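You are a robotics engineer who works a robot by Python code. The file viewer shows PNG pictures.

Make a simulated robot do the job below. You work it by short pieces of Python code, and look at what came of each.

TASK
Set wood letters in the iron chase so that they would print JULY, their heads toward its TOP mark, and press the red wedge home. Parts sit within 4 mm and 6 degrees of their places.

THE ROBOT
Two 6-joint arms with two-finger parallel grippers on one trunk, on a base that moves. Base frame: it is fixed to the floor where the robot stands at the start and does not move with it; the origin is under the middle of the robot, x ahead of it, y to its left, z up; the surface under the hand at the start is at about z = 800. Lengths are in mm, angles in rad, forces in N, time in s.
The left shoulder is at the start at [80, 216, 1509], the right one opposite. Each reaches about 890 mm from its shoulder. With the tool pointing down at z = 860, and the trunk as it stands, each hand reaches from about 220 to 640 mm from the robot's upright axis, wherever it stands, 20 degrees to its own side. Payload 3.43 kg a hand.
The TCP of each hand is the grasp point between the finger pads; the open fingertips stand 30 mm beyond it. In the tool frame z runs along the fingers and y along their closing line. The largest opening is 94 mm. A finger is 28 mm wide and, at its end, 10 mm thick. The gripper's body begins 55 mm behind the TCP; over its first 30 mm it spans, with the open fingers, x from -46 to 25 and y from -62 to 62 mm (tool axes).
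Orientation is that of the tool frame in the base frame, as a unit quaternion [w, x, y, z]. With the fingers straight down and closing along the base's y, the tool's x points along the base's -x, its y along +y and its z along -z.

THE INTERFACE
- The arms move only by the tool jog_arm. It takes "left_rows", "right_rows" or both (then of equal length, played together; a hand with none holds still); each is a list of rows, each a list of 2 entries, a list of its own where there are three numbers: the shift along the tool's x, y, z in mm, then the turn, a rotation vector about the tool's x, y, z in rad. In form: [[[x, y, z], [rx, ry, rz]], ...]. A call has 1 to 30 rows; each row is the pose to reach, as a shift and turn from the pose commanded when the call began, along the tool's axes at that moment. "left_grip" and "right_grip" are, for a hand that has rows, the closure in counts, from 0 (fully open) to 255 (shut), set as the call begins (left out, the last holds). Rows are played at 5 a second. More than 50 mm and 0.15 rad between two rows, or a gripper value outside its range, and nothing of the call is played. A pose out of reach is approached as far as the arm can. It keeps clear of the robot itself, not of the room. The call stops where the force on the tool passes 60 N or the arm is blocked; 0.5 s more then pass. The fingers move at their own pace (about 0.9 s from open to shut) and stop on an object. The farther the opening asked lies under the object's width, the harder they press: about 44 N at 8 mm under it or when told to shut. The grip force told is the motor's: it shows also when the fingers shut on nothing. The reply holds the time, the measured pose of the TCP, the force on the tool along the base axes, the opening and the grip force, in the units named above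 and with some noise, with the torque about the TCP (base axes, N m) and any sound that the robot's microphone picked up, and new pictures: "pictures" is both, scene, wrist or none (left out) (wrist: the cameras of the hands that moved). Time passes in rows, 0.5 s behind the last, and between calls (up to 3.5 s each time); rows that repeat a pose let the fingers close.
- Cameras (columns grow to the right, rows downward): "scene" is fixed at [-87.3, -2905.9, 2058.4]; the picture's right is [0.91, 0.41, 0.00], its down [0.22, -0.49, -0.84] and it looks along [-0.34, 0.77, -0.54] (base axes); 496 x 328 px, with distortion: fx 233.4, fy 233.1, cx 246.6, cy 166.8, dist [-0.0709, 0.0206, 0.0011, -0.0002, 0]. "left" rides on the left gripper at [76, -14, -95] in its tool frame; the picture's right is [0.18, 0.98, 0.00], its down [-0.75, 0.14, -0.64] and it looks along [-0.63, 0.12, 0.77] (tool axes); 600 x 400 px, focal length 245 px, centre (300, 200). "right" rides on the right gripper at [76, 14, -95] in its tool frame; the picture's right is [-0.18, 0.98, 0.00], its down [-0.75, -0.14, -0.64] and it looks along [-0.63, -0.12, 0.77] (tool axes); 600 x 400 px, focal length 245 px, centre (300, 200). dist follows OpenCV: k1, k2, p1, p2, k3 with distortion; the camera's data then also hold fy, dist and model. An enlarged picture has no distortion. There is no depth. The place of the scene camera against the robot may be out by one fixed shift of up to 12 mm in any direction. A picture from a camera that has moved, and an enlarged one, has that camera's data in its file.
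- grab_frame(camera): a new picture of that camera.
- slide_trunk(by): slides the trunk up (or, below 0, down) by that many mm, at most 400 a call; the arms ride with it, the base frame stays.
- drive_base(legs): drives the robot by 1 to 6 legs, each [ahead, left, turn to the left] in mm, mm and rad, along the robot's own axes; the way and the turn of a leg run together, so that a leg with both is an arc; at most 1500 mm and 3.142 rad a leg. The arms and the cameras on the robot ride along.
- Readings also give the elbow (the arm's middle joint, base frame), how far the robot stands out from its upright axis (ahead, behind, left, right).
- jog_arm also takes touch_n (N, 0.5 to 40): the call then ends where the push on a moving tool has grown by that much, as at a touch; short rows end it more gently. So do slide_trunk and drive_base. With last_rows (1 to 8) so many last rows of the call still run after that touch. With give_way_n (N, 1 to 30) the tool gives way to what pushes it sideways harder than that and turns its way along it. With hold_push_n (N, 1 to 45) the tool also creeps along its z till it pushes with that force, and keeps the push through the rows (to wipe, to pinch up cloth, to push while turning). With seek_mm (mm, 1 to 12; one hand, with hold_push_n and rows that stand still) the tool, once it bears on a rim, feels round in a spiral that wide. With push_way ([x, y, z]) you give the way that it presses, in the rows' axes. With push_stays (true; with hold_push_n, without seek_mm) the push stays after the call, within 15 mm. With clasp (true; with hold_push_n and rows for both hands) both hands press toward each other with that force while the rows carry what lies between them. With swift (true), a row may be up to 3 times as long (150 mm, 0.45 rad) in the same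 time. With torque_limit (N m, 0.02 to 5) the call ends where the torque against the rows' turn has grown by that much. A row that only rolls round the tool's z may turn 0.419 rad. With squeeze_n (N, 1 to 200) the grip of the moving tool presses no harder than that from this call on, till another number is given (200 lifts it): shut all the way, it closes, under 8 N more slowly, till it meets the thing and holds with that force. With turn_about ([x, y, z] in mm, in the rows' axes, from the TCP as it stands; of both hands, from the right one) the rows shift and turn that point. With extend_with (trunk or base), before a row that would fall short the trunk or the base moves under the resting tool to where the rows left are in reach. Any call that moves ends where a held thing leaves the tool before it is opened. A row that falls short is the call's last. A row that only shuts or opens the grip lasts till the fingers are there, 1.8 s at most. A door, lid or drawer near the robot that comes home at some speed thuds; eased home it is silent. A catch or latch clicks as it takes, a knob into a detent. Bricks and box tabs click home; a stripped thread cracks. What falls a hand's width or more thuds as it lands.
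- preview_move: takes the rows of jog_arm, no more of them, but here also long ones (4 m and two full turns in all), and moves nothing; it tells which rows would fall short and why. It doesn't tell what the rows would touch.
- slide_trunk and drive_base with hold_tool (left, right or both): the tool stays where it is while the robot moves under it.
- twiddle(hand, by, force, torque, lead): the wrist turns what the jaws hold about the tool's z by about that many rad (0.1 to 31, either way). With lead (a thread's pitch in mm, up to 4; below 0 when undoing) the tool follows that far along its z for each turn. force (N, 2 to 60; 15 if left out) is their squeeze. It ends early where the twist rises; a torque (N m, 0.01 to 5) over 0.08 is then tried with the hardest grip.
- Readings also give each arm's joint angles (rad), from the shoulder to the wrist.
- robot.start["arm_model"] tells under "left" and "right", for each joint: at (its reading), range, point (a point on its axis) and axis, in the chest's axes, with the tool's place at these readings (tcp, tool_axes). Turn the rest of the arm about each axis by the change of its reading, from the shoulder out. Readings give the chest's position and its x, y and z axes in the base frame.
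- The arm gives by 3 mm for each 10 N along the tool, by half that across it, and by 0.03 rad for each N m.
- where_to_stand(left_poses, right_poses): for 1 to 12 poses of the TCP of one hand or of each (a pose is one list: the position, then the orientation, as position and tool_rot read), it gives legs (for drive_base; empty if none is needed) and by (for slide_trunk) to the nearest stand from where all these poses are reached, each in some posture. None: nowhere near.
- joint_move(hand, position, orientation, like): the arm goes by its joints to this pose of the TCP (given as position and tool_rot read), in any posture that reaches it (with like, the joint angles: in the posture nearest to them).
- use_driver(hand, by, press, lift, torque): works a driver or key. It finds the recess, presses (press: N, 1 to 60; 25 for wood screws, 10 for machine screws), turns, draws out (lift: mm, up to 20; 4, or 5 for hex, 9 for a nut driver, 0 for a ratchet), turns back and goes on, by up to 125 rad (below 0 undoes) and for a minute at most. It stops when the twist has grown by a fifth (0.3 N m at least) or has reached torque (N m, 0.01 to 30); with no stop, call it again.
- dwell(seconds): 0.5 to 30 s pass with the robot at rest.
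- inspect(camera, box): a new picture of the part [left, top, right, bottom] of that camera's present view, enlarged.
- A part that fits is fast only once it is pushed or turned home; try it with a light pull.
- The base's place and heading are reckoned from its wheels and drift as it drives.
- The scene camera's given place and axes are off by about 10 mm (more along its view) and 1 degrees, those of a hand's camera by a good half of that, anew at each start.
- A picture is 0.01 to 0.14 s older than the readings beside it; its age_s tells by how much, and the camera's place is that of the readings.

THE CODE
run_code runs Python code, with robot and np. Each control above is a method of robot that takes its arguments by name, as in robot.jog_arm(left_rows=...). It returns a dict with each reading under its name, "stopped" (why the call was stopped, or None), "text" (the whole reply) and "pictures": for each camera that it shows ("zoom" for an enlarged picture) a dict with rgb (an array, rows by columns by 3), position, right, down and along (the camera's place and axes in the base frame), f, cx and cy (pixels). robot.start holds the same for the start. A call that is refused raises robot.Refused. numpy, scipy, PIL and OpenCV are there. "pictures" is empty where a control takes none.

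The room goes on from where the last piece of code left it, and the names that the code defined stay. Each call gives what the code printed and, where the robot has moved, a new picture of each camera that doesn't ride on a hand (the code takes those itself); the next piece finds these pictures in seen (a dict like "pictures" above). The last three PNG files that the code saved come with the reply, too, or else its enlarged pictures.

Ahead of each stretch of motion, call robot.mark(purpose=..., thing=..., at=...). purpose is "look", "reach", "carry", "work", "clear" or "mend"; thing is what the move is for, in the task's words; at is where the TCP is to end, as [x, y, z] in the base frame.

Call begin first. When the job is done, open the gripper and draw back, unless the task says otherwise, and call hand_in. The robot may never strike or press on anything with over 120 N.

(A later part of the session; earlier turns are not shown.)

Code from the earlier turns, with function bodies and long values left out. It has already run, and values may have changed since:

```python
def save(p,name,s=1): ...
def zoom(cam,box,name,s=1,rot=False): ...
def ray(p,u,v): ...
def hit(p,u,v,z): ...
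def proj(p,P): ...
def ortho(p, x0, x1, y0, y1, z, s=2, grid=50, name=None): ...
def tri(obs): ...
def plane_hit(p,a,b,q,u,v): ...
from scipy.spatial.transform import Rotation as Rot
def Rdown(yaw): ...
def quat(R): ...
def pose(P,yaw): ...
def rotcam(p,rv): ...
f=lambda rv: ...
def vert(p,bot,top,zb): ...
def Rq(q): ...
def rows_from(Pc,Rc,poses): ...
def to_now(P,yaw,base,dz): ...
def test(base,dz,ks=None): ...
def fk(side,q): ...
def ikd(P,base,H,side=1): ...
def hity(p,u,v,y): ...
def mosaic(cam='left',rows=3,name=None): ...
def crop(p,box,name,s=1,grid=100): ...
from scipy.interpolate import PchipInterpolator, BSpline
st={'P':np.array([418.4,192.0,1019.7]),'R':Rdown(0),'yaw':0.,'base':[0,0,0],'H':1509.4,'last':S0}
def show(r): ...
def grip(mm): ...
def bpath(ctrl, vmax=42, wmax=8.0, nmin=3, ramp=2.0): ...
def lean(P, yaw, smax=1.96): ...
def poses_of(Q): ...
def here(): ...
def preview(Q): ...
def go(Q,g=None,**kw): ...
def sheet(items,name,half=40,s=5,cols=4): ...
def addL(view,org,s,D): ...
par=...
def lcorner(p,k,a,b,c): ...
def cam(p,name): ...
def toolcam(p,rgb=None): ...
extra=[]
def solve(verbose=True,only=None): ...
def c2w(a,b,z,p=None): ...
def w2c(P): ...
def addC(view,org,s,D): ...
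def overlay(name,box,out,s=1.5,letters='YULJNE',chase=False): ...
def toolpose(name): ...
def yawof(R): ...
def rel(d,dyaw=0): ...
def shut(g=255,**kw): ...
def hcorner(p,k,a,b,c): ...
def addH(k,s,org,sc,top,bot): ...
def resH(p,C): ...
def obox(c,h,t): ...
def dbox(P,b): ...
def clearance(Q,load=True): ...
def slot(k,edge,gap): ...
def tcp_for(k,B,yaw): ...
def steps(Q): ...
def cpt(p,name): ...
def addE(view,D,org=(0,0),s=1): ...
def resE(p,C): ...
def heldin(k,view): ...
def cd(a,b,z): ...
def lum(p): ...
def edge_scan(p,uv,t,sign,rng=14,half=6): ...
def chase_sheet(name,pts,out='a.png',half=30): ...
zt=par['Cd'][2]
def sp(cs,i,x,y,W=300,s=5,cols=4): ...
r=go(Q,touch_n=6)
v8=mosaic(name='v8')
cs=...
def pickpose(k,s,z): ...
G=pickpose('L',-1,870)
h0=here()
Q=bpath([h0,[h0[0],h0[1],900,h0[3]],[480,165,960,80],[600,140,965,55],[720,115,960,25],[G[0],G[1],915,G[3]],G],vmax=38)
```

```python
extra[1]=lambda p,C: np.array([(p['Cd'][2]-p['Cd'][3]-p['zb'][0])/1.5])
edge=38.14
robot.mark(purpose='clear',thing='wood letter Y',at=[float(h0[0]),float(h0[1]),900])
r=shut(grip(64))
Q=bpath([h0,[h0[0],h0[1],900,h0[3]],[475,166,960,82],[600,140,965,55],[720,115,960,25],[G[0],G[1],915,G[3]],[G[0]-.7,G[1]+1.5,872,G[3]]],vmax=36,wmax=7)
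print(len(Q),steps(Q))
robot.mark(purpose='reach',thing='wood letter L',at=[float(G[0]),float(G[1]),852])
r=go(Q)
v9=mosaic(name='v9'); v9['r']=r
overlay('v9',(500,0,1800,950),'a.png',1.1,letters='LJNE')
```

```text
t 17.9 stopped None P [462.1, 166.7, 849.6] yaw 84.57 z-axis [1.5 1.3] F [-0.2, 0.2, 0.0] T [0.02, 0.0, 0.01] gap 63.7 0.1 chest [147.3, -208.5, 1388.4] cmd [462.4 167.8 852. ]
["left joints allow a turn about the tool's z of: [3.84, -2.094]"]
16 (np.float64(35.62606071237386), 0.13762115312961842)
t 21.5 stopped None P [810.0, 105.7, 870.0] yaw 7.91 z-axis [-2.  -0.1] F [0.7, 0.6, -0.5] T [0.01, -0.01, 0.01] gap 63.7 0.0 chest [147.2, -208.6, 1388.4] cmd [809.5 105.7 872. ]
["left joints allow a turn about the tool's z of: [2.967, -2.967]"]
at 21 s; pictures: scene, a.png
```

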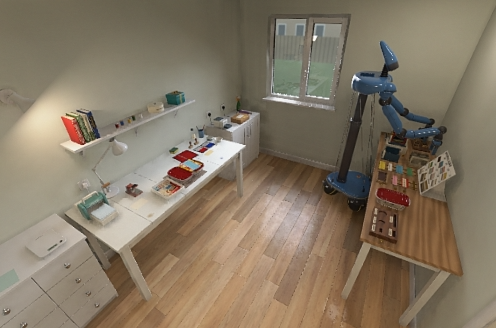

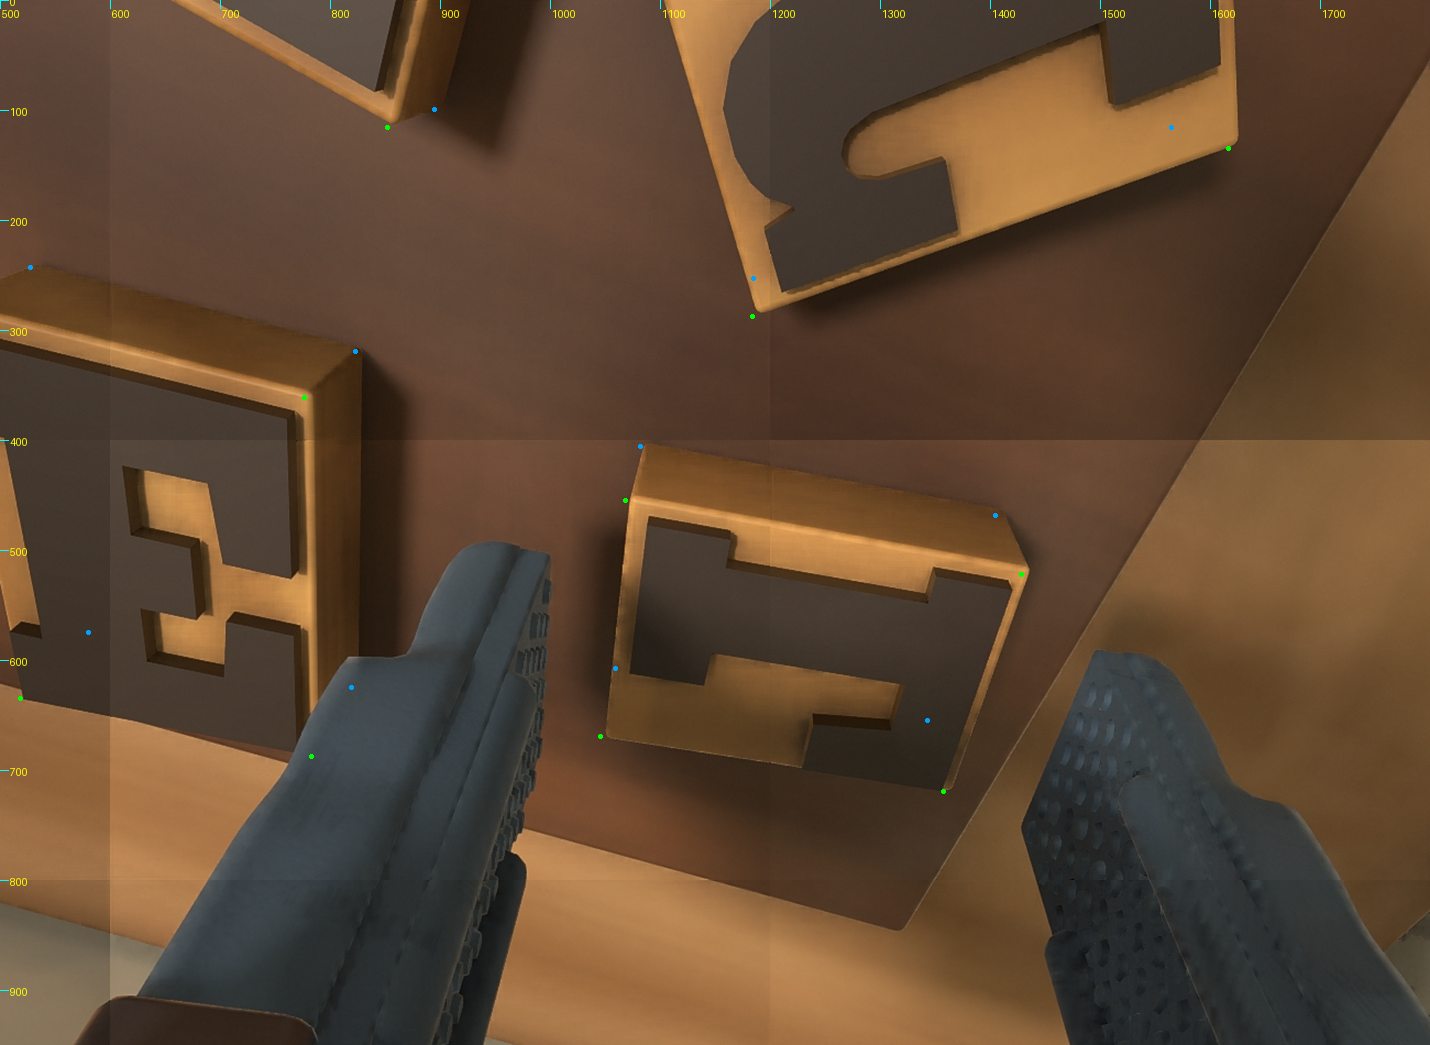

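```python
addL('v9',(500,0),1.1,{'L':([(631,497),(1030,569),(950,791),(605,736)],[(645,443),(1004,510)]),'J':([(758,313),(1239,143)],[]),'N':([(396,123)],[(441,108)]),'E':([(312,394)],[(361,348),(36,264)])})
rr=solve(only=['h','zb','L','J','nv9'])
P,R=toolpose('v9'); G=pickpose('L',-1,par['zb'][0]+42.3); d=np.array(G[:3])-P; dy=G[3]-yawof(R); print(P,d,dy)
assert abs(d[:2]).max()<3 and -21<d[2]<-15
r=go(bpath([here(),rel(d*[.6,.6,1]+[0,0,-.5],dy)],vmax=10))
if r['stopped'] is None and abs(r['left_wrist_force'][2])<3:
    r=shut(255,squeeze_n=30)
v10=mosaic(name='v10'); v10['r']=r
crop(v10,(900,300,1600,900),'a.png',2)
```

```text
rms [0.97, 0.51, 0.51, 0.74, 1.12, 0.76, 0.59]
h [50.39] sd [0.11]
zb [808.98] sd [0.92]
L [809.99, 104.36, -82.16, 34.51] sd [0.5, 0.59, 0.15, 0.16]
J [745.1, 96.69, 126.22, 30.6] sd [0.43, 0.56, 0.15, 0.18]
nv9 [0.51, -0.32, -0.17, -0.07, 0.01, -0.03] sd 
[810.2 104.2 870.4] [ -0.2   0.1 -19.2] -0.053077757992574526
t 22.5 stopped None P [809.0, 104.5, 850.9] yaw 8.02 z-axis [-0.1  2. ] F [-0.9, 0.3, 0.8] T [-0.02, -0.02, 0.01] gap 63.7 0.0 chest [147.4, -208.6, 1388.4] cmd [809.4 105.8 852.3]
["left joints allow a turn about the tool's z of: [2.967, -2.967]"]
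t 23.5 stopped None P [808.9, 104.4, 851.4] yaw 7.45 z-axis [ 4.4 -5.7] F [0.4, -0.3, 1.2] T [0.01, 0.04, -0.01] gap 49.8 27.8 chest [147.0, -208.7, 1388.4] cmd [809.4 105.8 852.3]
["left joints allow a turn about the tool's z of: [2.967, -2.967]"]
at 24 s; pictures: scene, a.png
```

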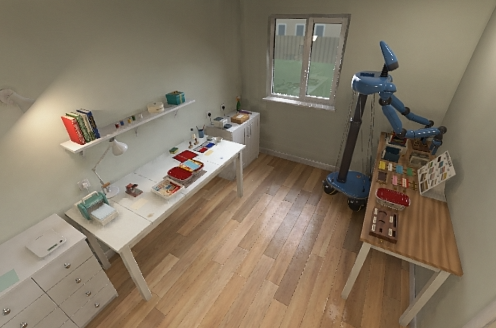

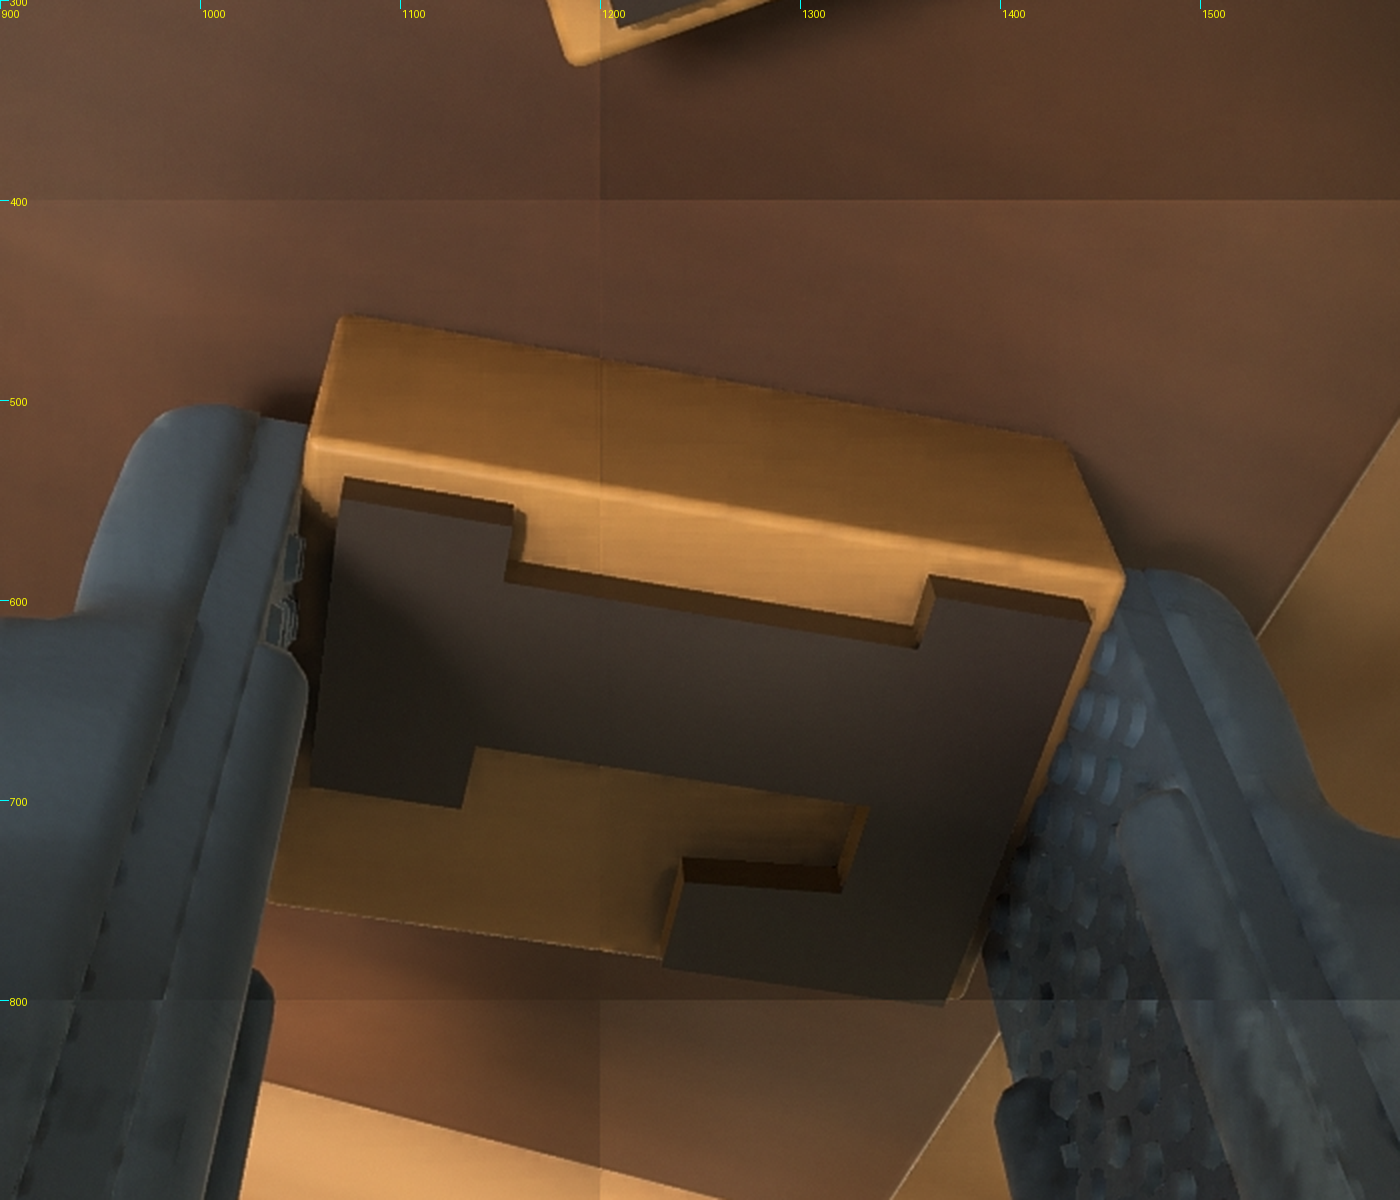

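```python
addH('L',-1,(900,300),2,[(308,438),(1127,579),(962,1001)],[(338,314),(1066,441)])
rr=solve(only=['h','L','HL'])
yawC=par['C'][2]+90
T=tcp_for('L',slot('L',edge,2.5),yawC)+[-.5,0,0]; print(T)
h0=here()
Q=bpath([h0,[h0[0]-2,h0[1],905,h0[3]],[770,105,972,18],[650,108,980,42],[540,114,975,68],[T[0],T[1]-1,950,yawC],[T[0],T[1],T[2]+17,yawC]],vmax=34,wmax=7)
print(len(Q),clearance(Q),steps(Q))
robot.mark(purpose='carry',thing='wood letter L',at=[float(a) for a in T])
r=go(Q)
v11=mosaic(name='v11'); v11['r']=r
overlay('v11',(750,0,1900,1050),'b.png',1.1,letters='',chase=True)
zt=par['Cd'][2]
cs=chase_sheet('v11',[('lab',-1,-1),('lab',1,-1),('tab',1,1),('tab',-1,1),(26,-35,zt-1),(26,-2,zt-1),(-25.7,-40,zt-3),(-25.7,-5,zt-3)])
```

```text
rms [0.97, 0.54, 0.5, 0.74, 1.11, 0.66, 0.59]
h [50.41] sd [0.11]
L [810.09, 104.5, -82.18, 34.51] sd [0.48, 0.56, 0.15, 0.14]
HL [-0.37, -0.11, 41.18, -0.15, 0.14, -0.11] sd [0.41, 0.11, 0.71, 0.14, 0.22, 0.29]
[458.8 123.7 848.2]
17 {'tip-card': 25, 'reach': 11, '-lean': -12} (np.float64(33.56861865115576), 0.1421966411228495)
t 27.4 stopped None P [458.6, 122.1, 863.1] yaw 84.57 z-axis [0. 0.] F [0.0, 0.8, -1.0] T [0.03, 0.01, 0.0] gap 49.8 26.8 chest [147.3, -208.6, 1388.4] cmd [458.8 123.7 865.2]
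["left joints allow a turn about the tool's z of: [4.014, -1.92]"]
at 27 s; pictures: scene, b.png, a.png
```

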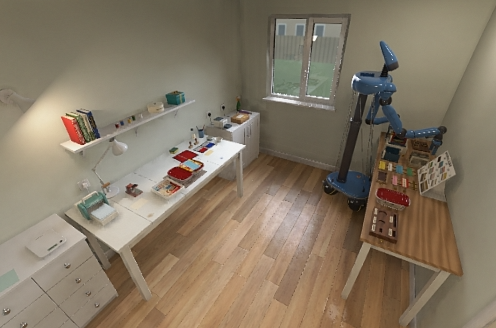

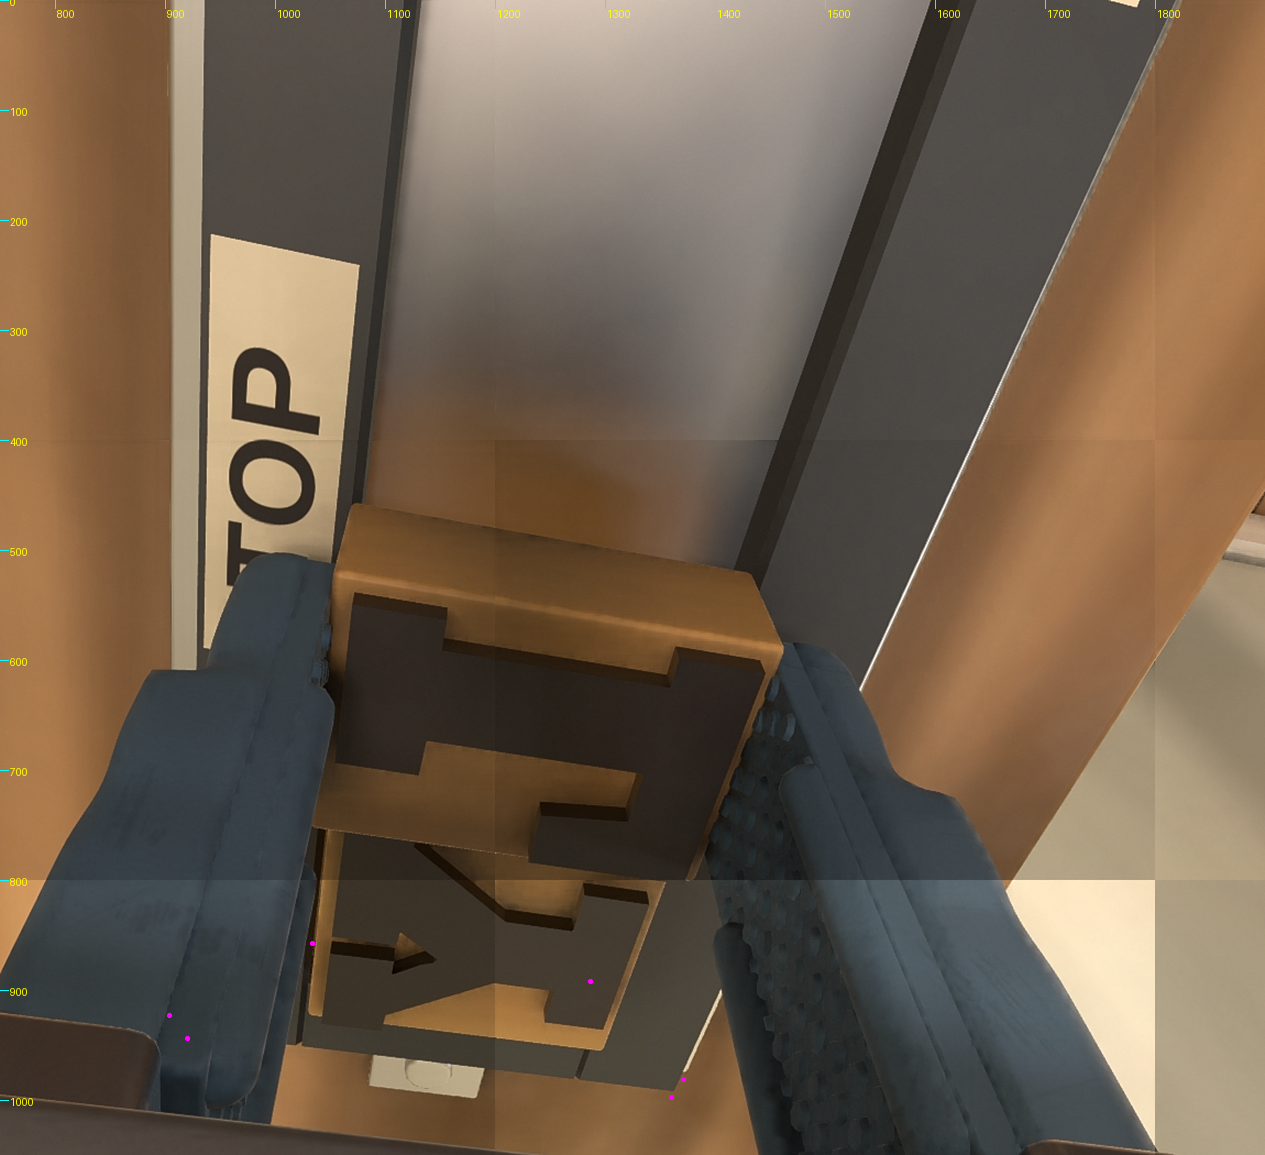

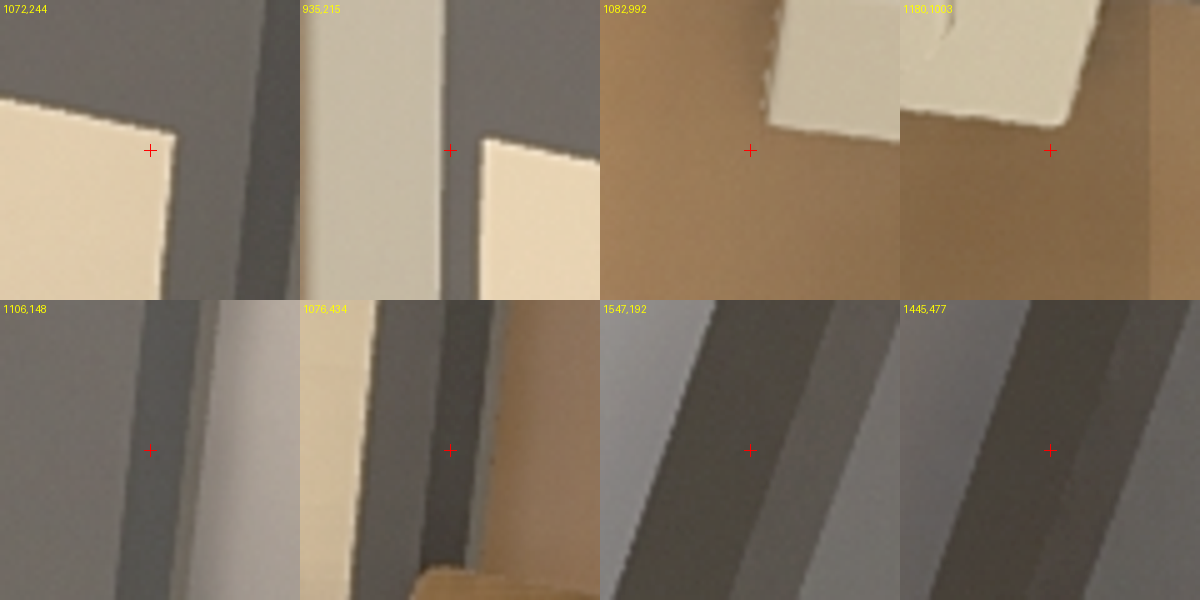

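```python
addC('v11',(0,0),1,{('lab',-1,-1):sp(cs,0,177,135),('lab',1,-1):sp(cs,1,482,137),('tab',1,1):sp(cs,2,764,124),('tab',-1,1):sp(cs,3,1066,129)})
addE('v11',{('it',1):[sp(cs,4,130,450),sp(cs,5,431,450)],('im',1):[sp(cs,4,186,450),sp(cs,5,478,450)],('ib',1):[sp(cs,4,204,450)],
 ('ib',-1):[sp(cs,6,665,450),sp(cs,7,981,450)],('im',-1):[sp(cs,6,780,450),sp(cs,7,1079,450)],('it',-1):[sp(cs,6,851,450),sp(cs,7,1136,450)]})
rr=solve(only=['Ce','nv11'])
B=heldin('L','v11')
c=cam(par,'v11'); zf=par['Cd'][2]-par['Cd'][3]
for u,v in[(308,1014),(603,1050)]: print('Y far corner',w2c(hit(c,750+u/1.1,v/1.1,zf+par['hb'][0])))
```

```text
rms [0.98, 0.54, 0.5, 0.71, 1.34, 0.66, 0.54]
Ce [86.26, -87.0, -75.23, 15.59] sd [0.42, 0.43, 0.32, 0.15]
nv11 [0.35, 0.06, 0.92, 0.02, -0.01, -0.02] sd 
tool [460.3 121.9 862.3] yaw err 0.05 tilt [ 2.4 -1.2] | letter a 1.44  b edges 33.97 -0.54  above floor 14.52
Y far corner [ 24.9  84.8 826.3]
Y far corner [-25.7  84.5 826.3]
at 27 s; pictures: none, as the robot has not moved
```

```python
Q=np.array([rel(cd(a,b,z)) for a,b,z in[(-1,1,-1.2),(-1.3,2,-3),(-1.3,2.5,-5.5),(-1.3,2.8,-8.5),(-1.3,3,-11.5),(-1.3,3.2,-14),(-1.3,3.3,-15.7)]])
r=go(Q,touch_n=6)
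v12=mosaic(name='v12'); v12['r']=r
overlay('v12',(750,0,1900,1050),'b.png',1.1,letters='',chase=True)
cs=chase_sheet('v12',[('lab',-1,-1),('lab',1,-1),('tab',1,1),('tab',-1,1),(26,-30,zt-1),(26,-2,zt-1),(-25.7,-35,zt-3),(-25.7,-5,zt-3)])
```

```text
t 29.6 stopped stopped in row 7 (left hand): the force on the tool changed by as much as was asked; the commanded pose now lies on the row's line, as far along as the tool got P [458.5, 124.6, 849.3] yaw 84.41 z-axis [-2.8  0.1] F [-0.1, -0.2, 1.2] T [0.0, 0.07, 0.0] gap 49.8 27.3 chest [147.1, -208.7, 1388.4] cmd [458.5 124.6 849.3]
["left joints allow a turn about the tool's z of: [4.014, -1.92]", "stopped in row 7 (left hand): the force on the tool changed by as much as was asked; the commanded pose now lies on the row's line, as far along as the tool got"]
at 30 s; pictures: scene, b.png, a.png
```

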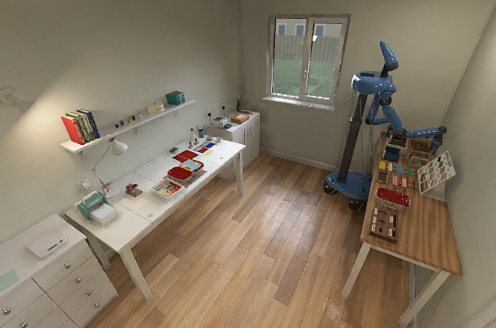

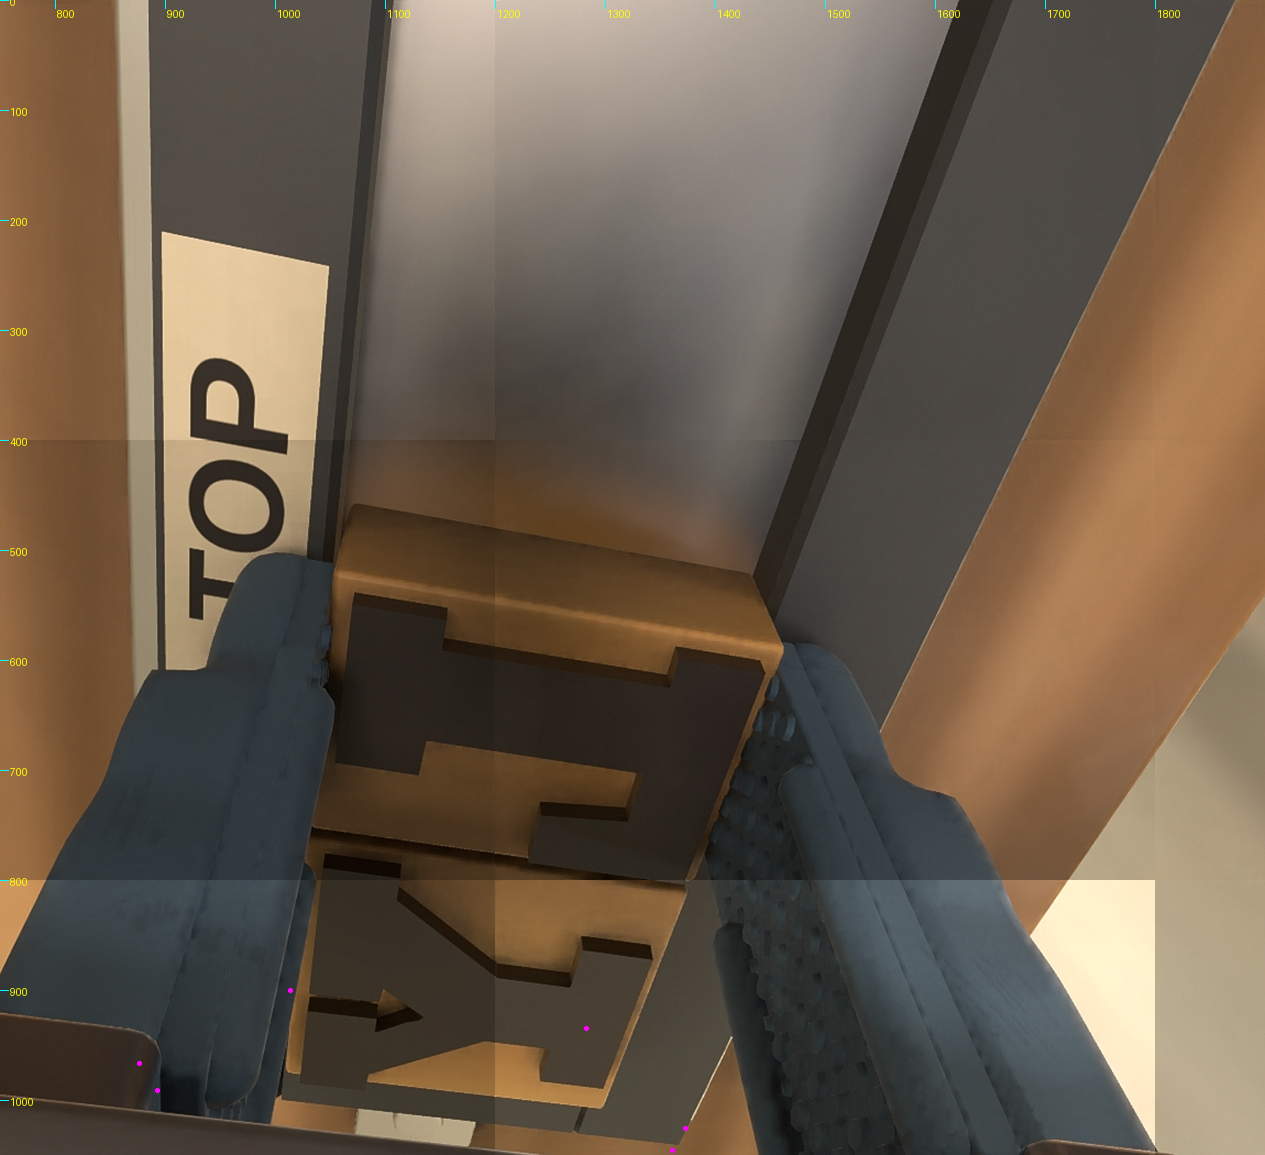

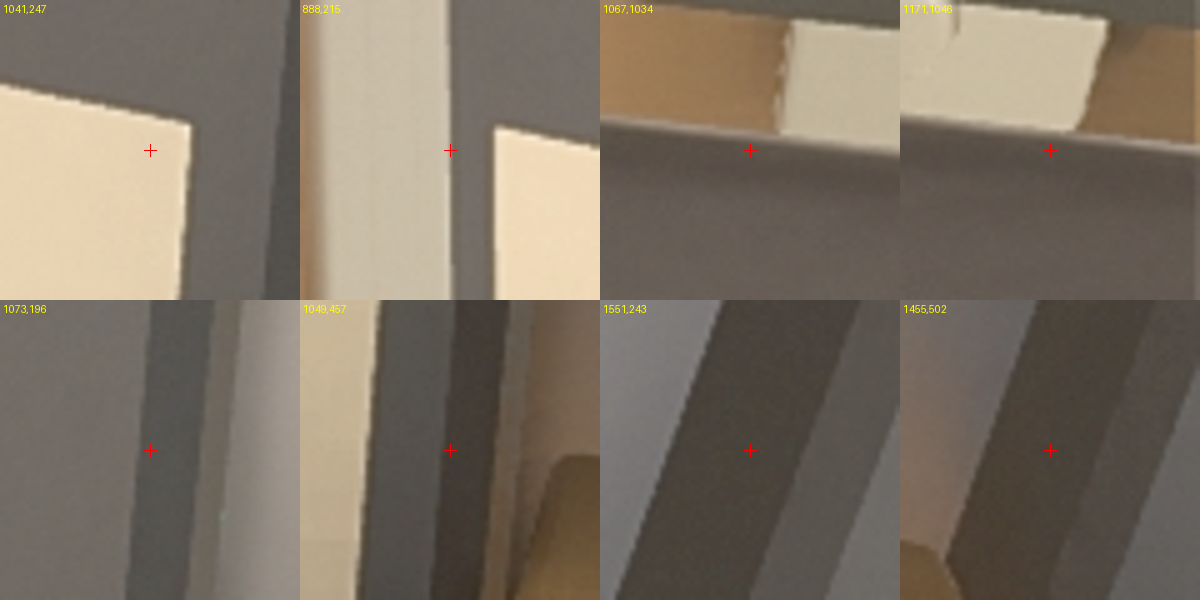

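```python
addC('v12',(0,0),1,{('lab',-1,-1):sp(cs,0,193,125),('lab',1,-1):sp(cs,1,494,125),('ot',-1,1):(750+679/1.1,1144/1.1)})
addE('v12',{('it',1):[sp(cs,4,138,450),sp(cs,5,444,450)],('im',1):[sp(cs,4,201,450),sp(cs,5,497,450)],('ib',1):[sp(cs,4,229,450)],
 ('ib',-1):[sp(cs,6,669,450),sp(cs,7,982,450)],('im',-1):[sp(cs,6,803,450),sp(cs,7,1100,450)],('it',-1):[sp(cs,6,881,450),sp(cs,7,1165,450)]})
rr=solve(only=['Ce','nv12'])
B=heldin('L','v12'); cB=w2c(B); edge=cB[1]-par['L'][3]/2
assert abs(cB[2]-par['Cd'][2]+par['Cd'][3])<1.2
G=pickpose('U',1,872); print(G)
h0=here()
Q=bpath([h0,[h0[0],h0[1],900,h0[3]],[470,120,965,85],[600,45,972,86],[G[0]-15,G[1]+10,965,G[3]],[G[0],G[1]+1,915,G[3]],[G[0]-.3,G[1]+1,872,G[3]]],vmax=36,wmax=7)
cl=clearance(Q,False); print(len(Q),steps(Q),cl)
assert cl['tip-card']>15
robot.mark(purpose='clear',thing='wood letter L',at=[float(h0[0]),float(h0[1]),900])
r=shut(grip(64))
robot.mark(purpose='reach',thing='wood letter U',at=[float(G[0]),float(G[1]),852])
r=go(Q)
v13=mosaic(name='v13'); v13['r']=r
overlay('v13',(700,100,1800,1100),'a.png',1.2,letters='UJNE')
```

```text
rms [0.98, 0.53, 0.51, 0.69, 1.55, 0.66, 0.5]
Ce [86.36, -87.1, -75.32, 15.61] sd [0.42, 0.43, 0.32, 0.15]
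nv12 [0.65, 0.27, 0.55, 0.05, 0.0, -0.08] sd 
tool [458.6 124.2 847.9] yaw err -0.00 tilt [ 1.8 -1.3] | letter a -0.34  b edges 36.20 1.68  above floor 0.49
[np.float64(725.4041321769407), np.float64(-47.49213881469845), 872, np.float64(87.75955798877811)]
15 (np.float64(35.233045533773975), 0.09026039772613806) {'tip-card': 26, 'cam-theater': 37, 'elbow-theater': 32, 'fore-theater': 26, '-lean': -11}
t 30.1 stopped None P [458.7, 124.6, 849.0] yaw 84.41 z-axis [-3.  -2.7] F [-0.9, 0.4, 0.5] T [0.01, 0.0, -0.02] gap 63.9 0.1 chest [147.2, -208.6, 1388.4] cmd [458.5 124.6 849.3]
["left joints allow a turn about the tool's z of: [4.014, -1.92]"]
t 33.5 stopped None P [725.1, -46.0, 873.1] yaw 87.57 z-axis [ 2.8 -0.1] F [0.5, -0.1, -0.5] T [-0.01, 0.0, -0.03] gap 63.9 0.1 chest [147.5, -208.7, 1388.4] cmd [725.1 -46.5 872. ]
["left joints allow a turn about the tool's z of: [4.538, -1.222]"]
at 33 s; pictures: scene, a.png
```

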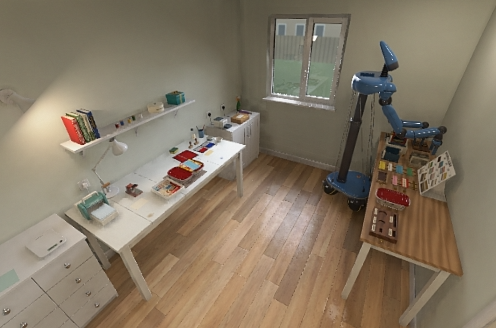

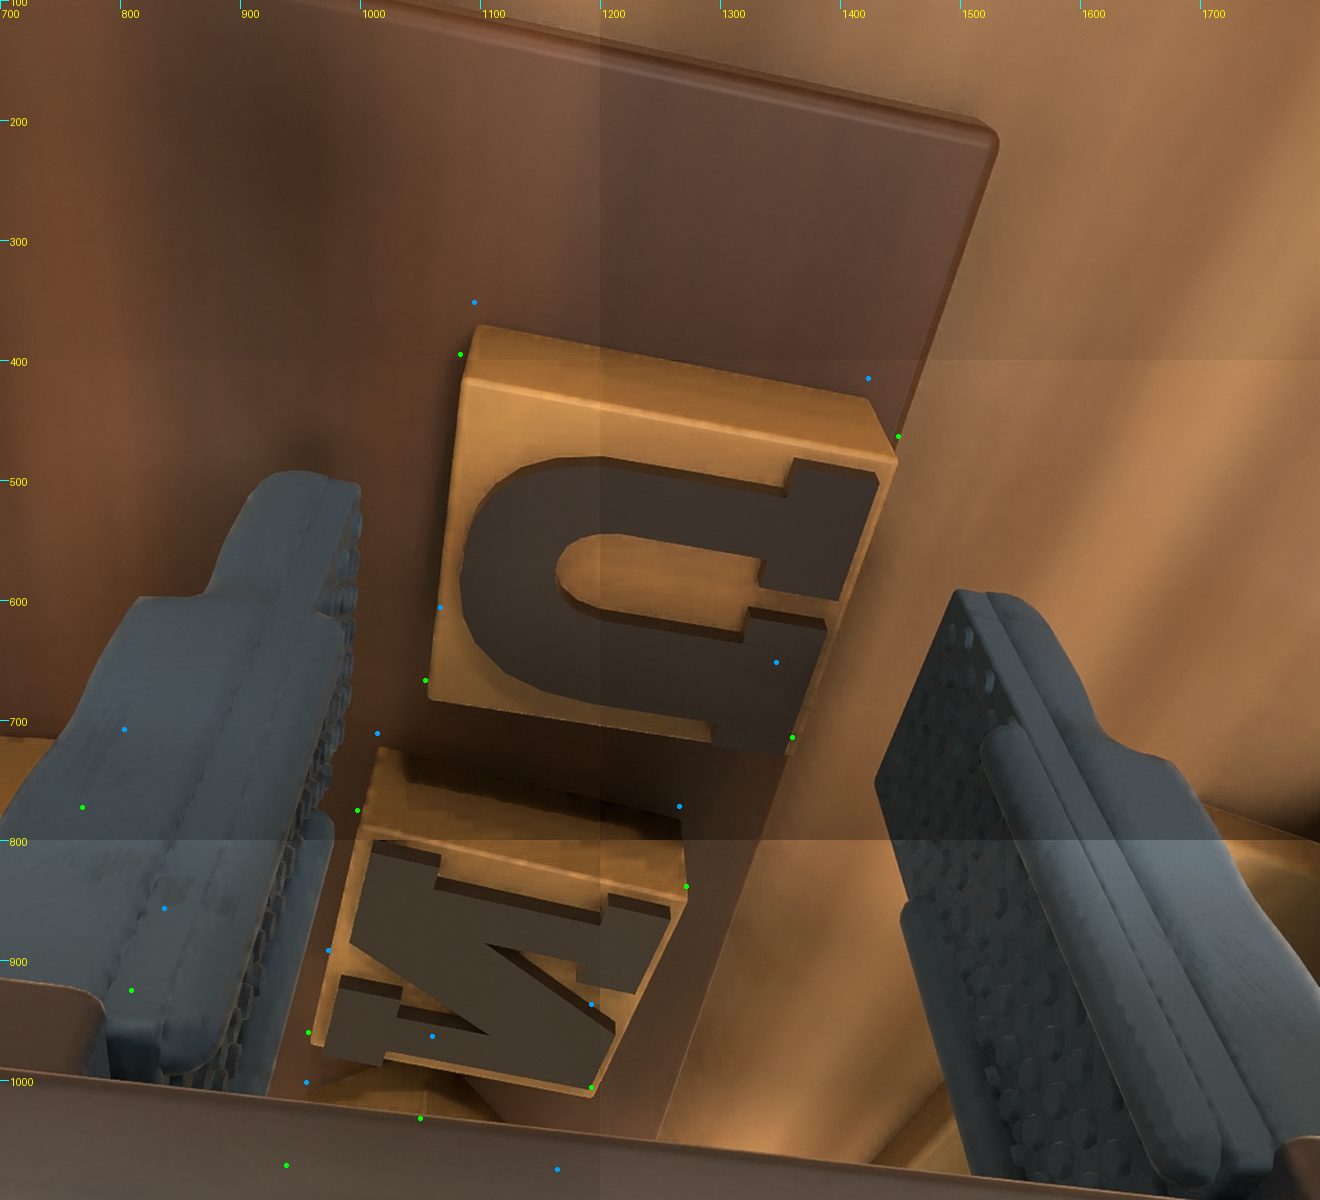

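```python
addL('v13',(700,100),1.2,{'U':([(464,379),(898,460),(793,755),(428,698)],[(479,323),(868,399)]),'N':([(360,825),(688,900),(592,1098),(310,1043)],[(379,746),(680,819)])})
rr=solve(only=['h','zb','U','J','ct','cr','nv13'])
print(v13['position'],np.array(r['left_position'])+Rq(r['left_tool_rot'])@[76,-14,-95])
P,R=toolpose('v13'); G=pickpose('U',1,par['zb'][0]+42.6); d=np.array(G[:3])-P; dy=G[3]-yawof(R); print(P,d,dy)
assert abs(d[:2]).max()<3.5 and -23<d[2]<-15
r=go(bpath([here(),rel(d*[.6,.6,1],dy)],vmax=10))
if r['stopped'] is None and abs(r['left_wrist_force'][2])<3:
    r=shut(255,squeeze_n=30)
v14=mosaic(name='v14'); v14['r']=r
crop(v14,(900,300,1600,1100),'a.png',1.6)
```

```text
rms [0.95, 0.52, 0.56, 0.69, 1.73, 0.65, 0.5]
h [50.39] sd [0.11]
zb [809.05] sd [0.81]
U [725.23, -47.32, 177.72, 42.52] sd [0.36, 0.44, 0.1, 0.12]
J [745.0, 96.86, 126.2, 30.59] sd [0.38, 0.51, 0.15, 0.18]
ct [-8.09, -3.87, 7.08] sd [0.38, 0.2, 0.61]
cr [-0.12, 0.02, -0.01] sd [0.06, 0.07, 0.07]
nv13 [0.41, -1.98, -0.34, -0.01, -0.02, 0.07] sd 
[ 736.4 -121.4  968.9] [ 735.6 -122.5  968.1]
[726.2 -47.1 873.4] [ -1.   -0.2 -21.7] 0.0016720405151460227
t 34.7 stopped None P [725.0, -44.7, 850.4] yaw 87.57 z-axis [ 5.6 -2.9] F [-0.4, 0.0, 0.5] T [0.0, 0.0, -0.01] gap 63.9 0.1 chest [147.4, -208.6, 1388.4] cmd [724.5 -46.6 850.3]
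["left joints allow a turn about the tool's z of: [4.538, -1.222]"]
t 35.9 stopped None P [724.9, -44.9, 850.6] yaw 87.57 z-axis [ 2.8 -2.9] F [-0.4, -0.2, 0.6] T [0.01, 0.0, 0.0] gap 49.8 26.7 chest [147.1, -208.7, 1388.4] cmd [724.5 -46.6 850.3]
["left joints allow a turn about the tool's z of: [4.538, -1.222]"]
at 36 s; pictures: scene, a.png
```

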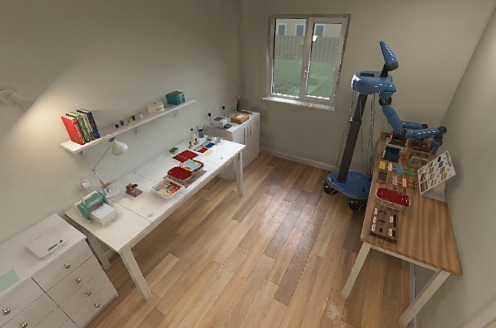

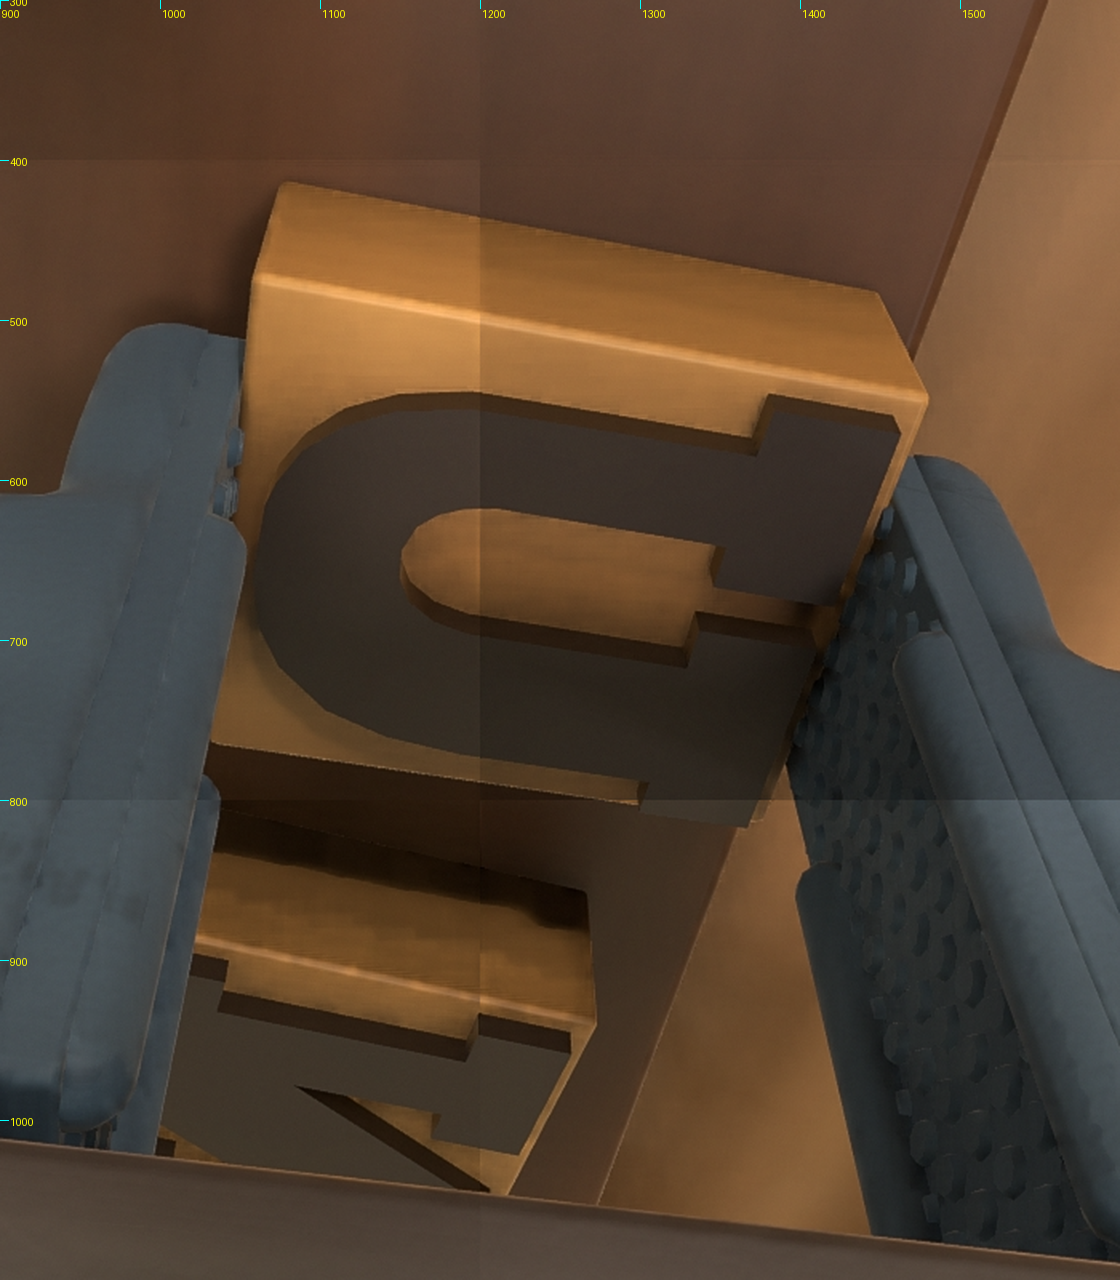

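```python
addH('U',1,(900,300),1.6,[(255,273),(930,398),(763,823)],[(283,180),(877,292)])
rr=solve(only=['h','U','HU'])
def bpath2(ctrl,vmax=38,wmax=.143,ramp=1.5):
    C=np.array(ctrl,float); k=min(3,len(C)-1)
    t=np.r_[np.zeros(k),np.linspace(0,1,len(C)-k+1),np.ones(k)]
    Q=BSpline(t,C,k)(np.linspace(0,1,80)); ps=poses_of(Q)
    dr=np.array([Rot.from_matrix(a[1].T@b[1]).magnitude() for a,b in zip(ps,ps[1:])])
    c=np.r_[0,np.cumsum(np.maximum(np.linalg.norm(np.diff(Q[:,:3],axis=0),axis=1)/vmax,dr/wmax))]
    n=int(np.ceil(c[-1]+ramp)); i=np.arange(n)+.5; v=np.minimum(1,np.minimum(i,n-i)/ramp); s=np.cumsum(v)/v.sum()*c[-1]
    return np.stack([np.interp(s,c,Q[:,j]) for j in range(4)],1)
yawD=par['C'][2]-90
T=tcp_for('U',slot('U',edge,2.5),yawD)+[-1.3,0,0]; print(T)
h0=here()
Q=bpath2([h0,[h0[0],h0[1],905,h0[3]-2],[712,-25,975,50],[630,45,980,-5],[530,78,975,-58],[T[0],T[1]-1,945,yawD],[T[0],T[1],T[2]+18,yawD]],vmax=36)
cl=clearance(Q); print(len(Q),cl,steps(Q)); print(Q)
assert len(Q)<=30 and cl['tip-card']>15 and min(v for k,v in cl.items() if k not in('-lean','reach'))>15 and steps(Q)[1]<.15
robot.mark(purpose='carry',thing='wood letter U',at=[float(a) for a in T])
r=go(Q)
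v15=mosaic(name='v15'); v15['r']=r
overlay('v15',(750,0,1900,1050),'b.png',1.1,letters='',chase=True)
zt=par['Cd'][2]
cs=chase_sheet('v15',[('lab',-1,1),('lab',1,1),('tab',1,-1),('tab',-1,-1),('ot',1,-1),('gm',1,-1),('gm',-1,-1),('sb',1,-1),(-45.7,40,zt),(-45.7,-10,zt),(45.7,45,zt),(45.7,-10,zt)])
```

```text
rms [0.95, 0.52, 0.55, 0.69, 1.71, 0.65, 0.5]
h [50.39] sd [0.11]
U [725.23, -47.34, 177.73, 42.52] sd [0.36, 0.43, 0.1, 0.12]
HU [1.53, 0.01, 40.77, 0.05, -0.15, -0.24] sd [0.37, 0.1, 0.65, 0.13, 0.22, 0.27]
[453.7  82.1 847.2]
26 {'tip-card': 25, 'body-card': 41, 'cam-theater': 29, 'elbow-theater': 32, 'fore-theater': 25, '-lean': -13} (np.float64(35.54704107739192), 0.14257687253306)
[[724.4 -46.4 862.2  87. ]
 [722.4 -43.4 897.3  81.3]
 [718.4 -38.  921.8  73.2]
 [713.5 -31.9 938.1  65.1]
 [707.7 -25.3 950.   57. ]
 [701.1 -18.4 958.7  49.4]
 [693.2 -10.7 965.5  41.6]
 [684.   -2.3 970.6  33.7]
 [673.8   6.4 974.1  25.8]
 [662.5  15.3 976.4  17.8]
 [650.4  24.1 977.7   9.8]
 [637.6  32.5 978.2   1.7]
 [624.1  40.4 978.3  -6.4]
 [610.3  47.5 978.1 -14.4]
 [595.9  53.9 977.6 -22.5]
 [581.1  59.5 976.6 -30.5]
 [566.   64.4 975.1 -38.6]
 [550.7  68.5 972.9 -46.7]
 [535.1  71.9 970.  -54.7]
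 [519.3  74.6 966.2 -62.8]
 [503.4  76.8 960.9 -70.8]
 [487.7  78.6 952.5 -78.7]
 [472.6  80.1 938.  -86.2]
 [459.8  81.2 912.2 -92.6]
 [454.1  81.9 877.1 -95.4]
 [453.7  82.1 865.2 -95.5]]
Traceback (most recent call last):
  File "code37", line 19, in <module>
    r=go(Q)
  File "code14", line 36, in go
    assert 'every row' in t,t
           ^^^^^^^^^^^^^^^^
AssertionError: left hand would fall short: row 24, 25, 26 (row 24: joint 5, 6 at its end (1 is at the shoulder); short by 6.0 mm and 1.344 rad; another posture of the arm reaches the last pose; with extend_with the robot looks for a place from which the rows are in reach)
at 36 s; pictures: scene
```

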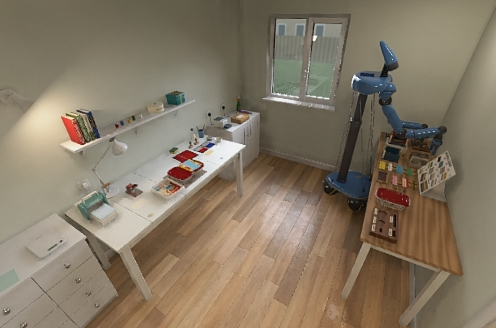

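```python
def rows_from(Pc,Rc,poses):
    out=[]; prev=np.zeros(3)
    for P,R in poses:
        v=Rot.from_matrix(Rc.T@R).as_rotvec(); n=np.linalg.norm(v)
        if n>1e-6:
            w=v*(n-2*np.pi)/n
            if np.linalg.norm(w-prev)<np.linalg.norm(v-prev): v=w
        prev=v; out.append([[float(a) for a in Rc.T@(np.array(P)-Pc)],[float(a) for a in v]])
    return out
rows=rows_from(st['P'],st['R'],poses_of(Q)); rv=np.array([[0,0,0]]+[x[1] for x in rows]); print(np.round(np.linalg.norm(np.diff(rv,axis=0),axis=1),3).tolist())
r=go(Q)
v15=mosaic(name='v15'); v15['r']=r
overlay('v15',(750,0,1900,1050),'b.png',1.1,letters='',chase=True)
zt=par['Cd'][2]
cs=chase_sheet('v15',[('lab',-1,1),('lab',1,1),('tab',1,-1),('tab',-1,-1),('ot',1,-1),('gm',1,-1),('gm',-1,-1),('sb',1,-1),(-45.7,40,zt),(-45.7,-10,zt),(45.7,45,zt),(45.7,-10,zt)])
```

```text
[0.013, 0.099, 0.142, 0.142, 0.141, 0.143, 0.141, 0.142, 0.142, 0.141, 0.141, 0.142, 0.142, 0.142, 0.142, 0.142, 0.142, 0.142, 0.143, 0.144, 0.144, 0.146, 0.152, 0.172, 0.05, 0.003]
t 41.7 stopped None P [453.0, 82.2, 866.3] yaw -95.35 z-axis [ 5.5 -3.1] F [-0.1, 0.0, -0.8] T [-0.01, -0.01, 0.02] gap 49.8 27.3 chest [147.2, -208.6, 1388.4] cmd [453.7  82.1 865.2]
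["left joints allow a turn about the tool's z of: [0.873, -4.887]"]
at 42 s; pictures: scene, b.png, a.png
```

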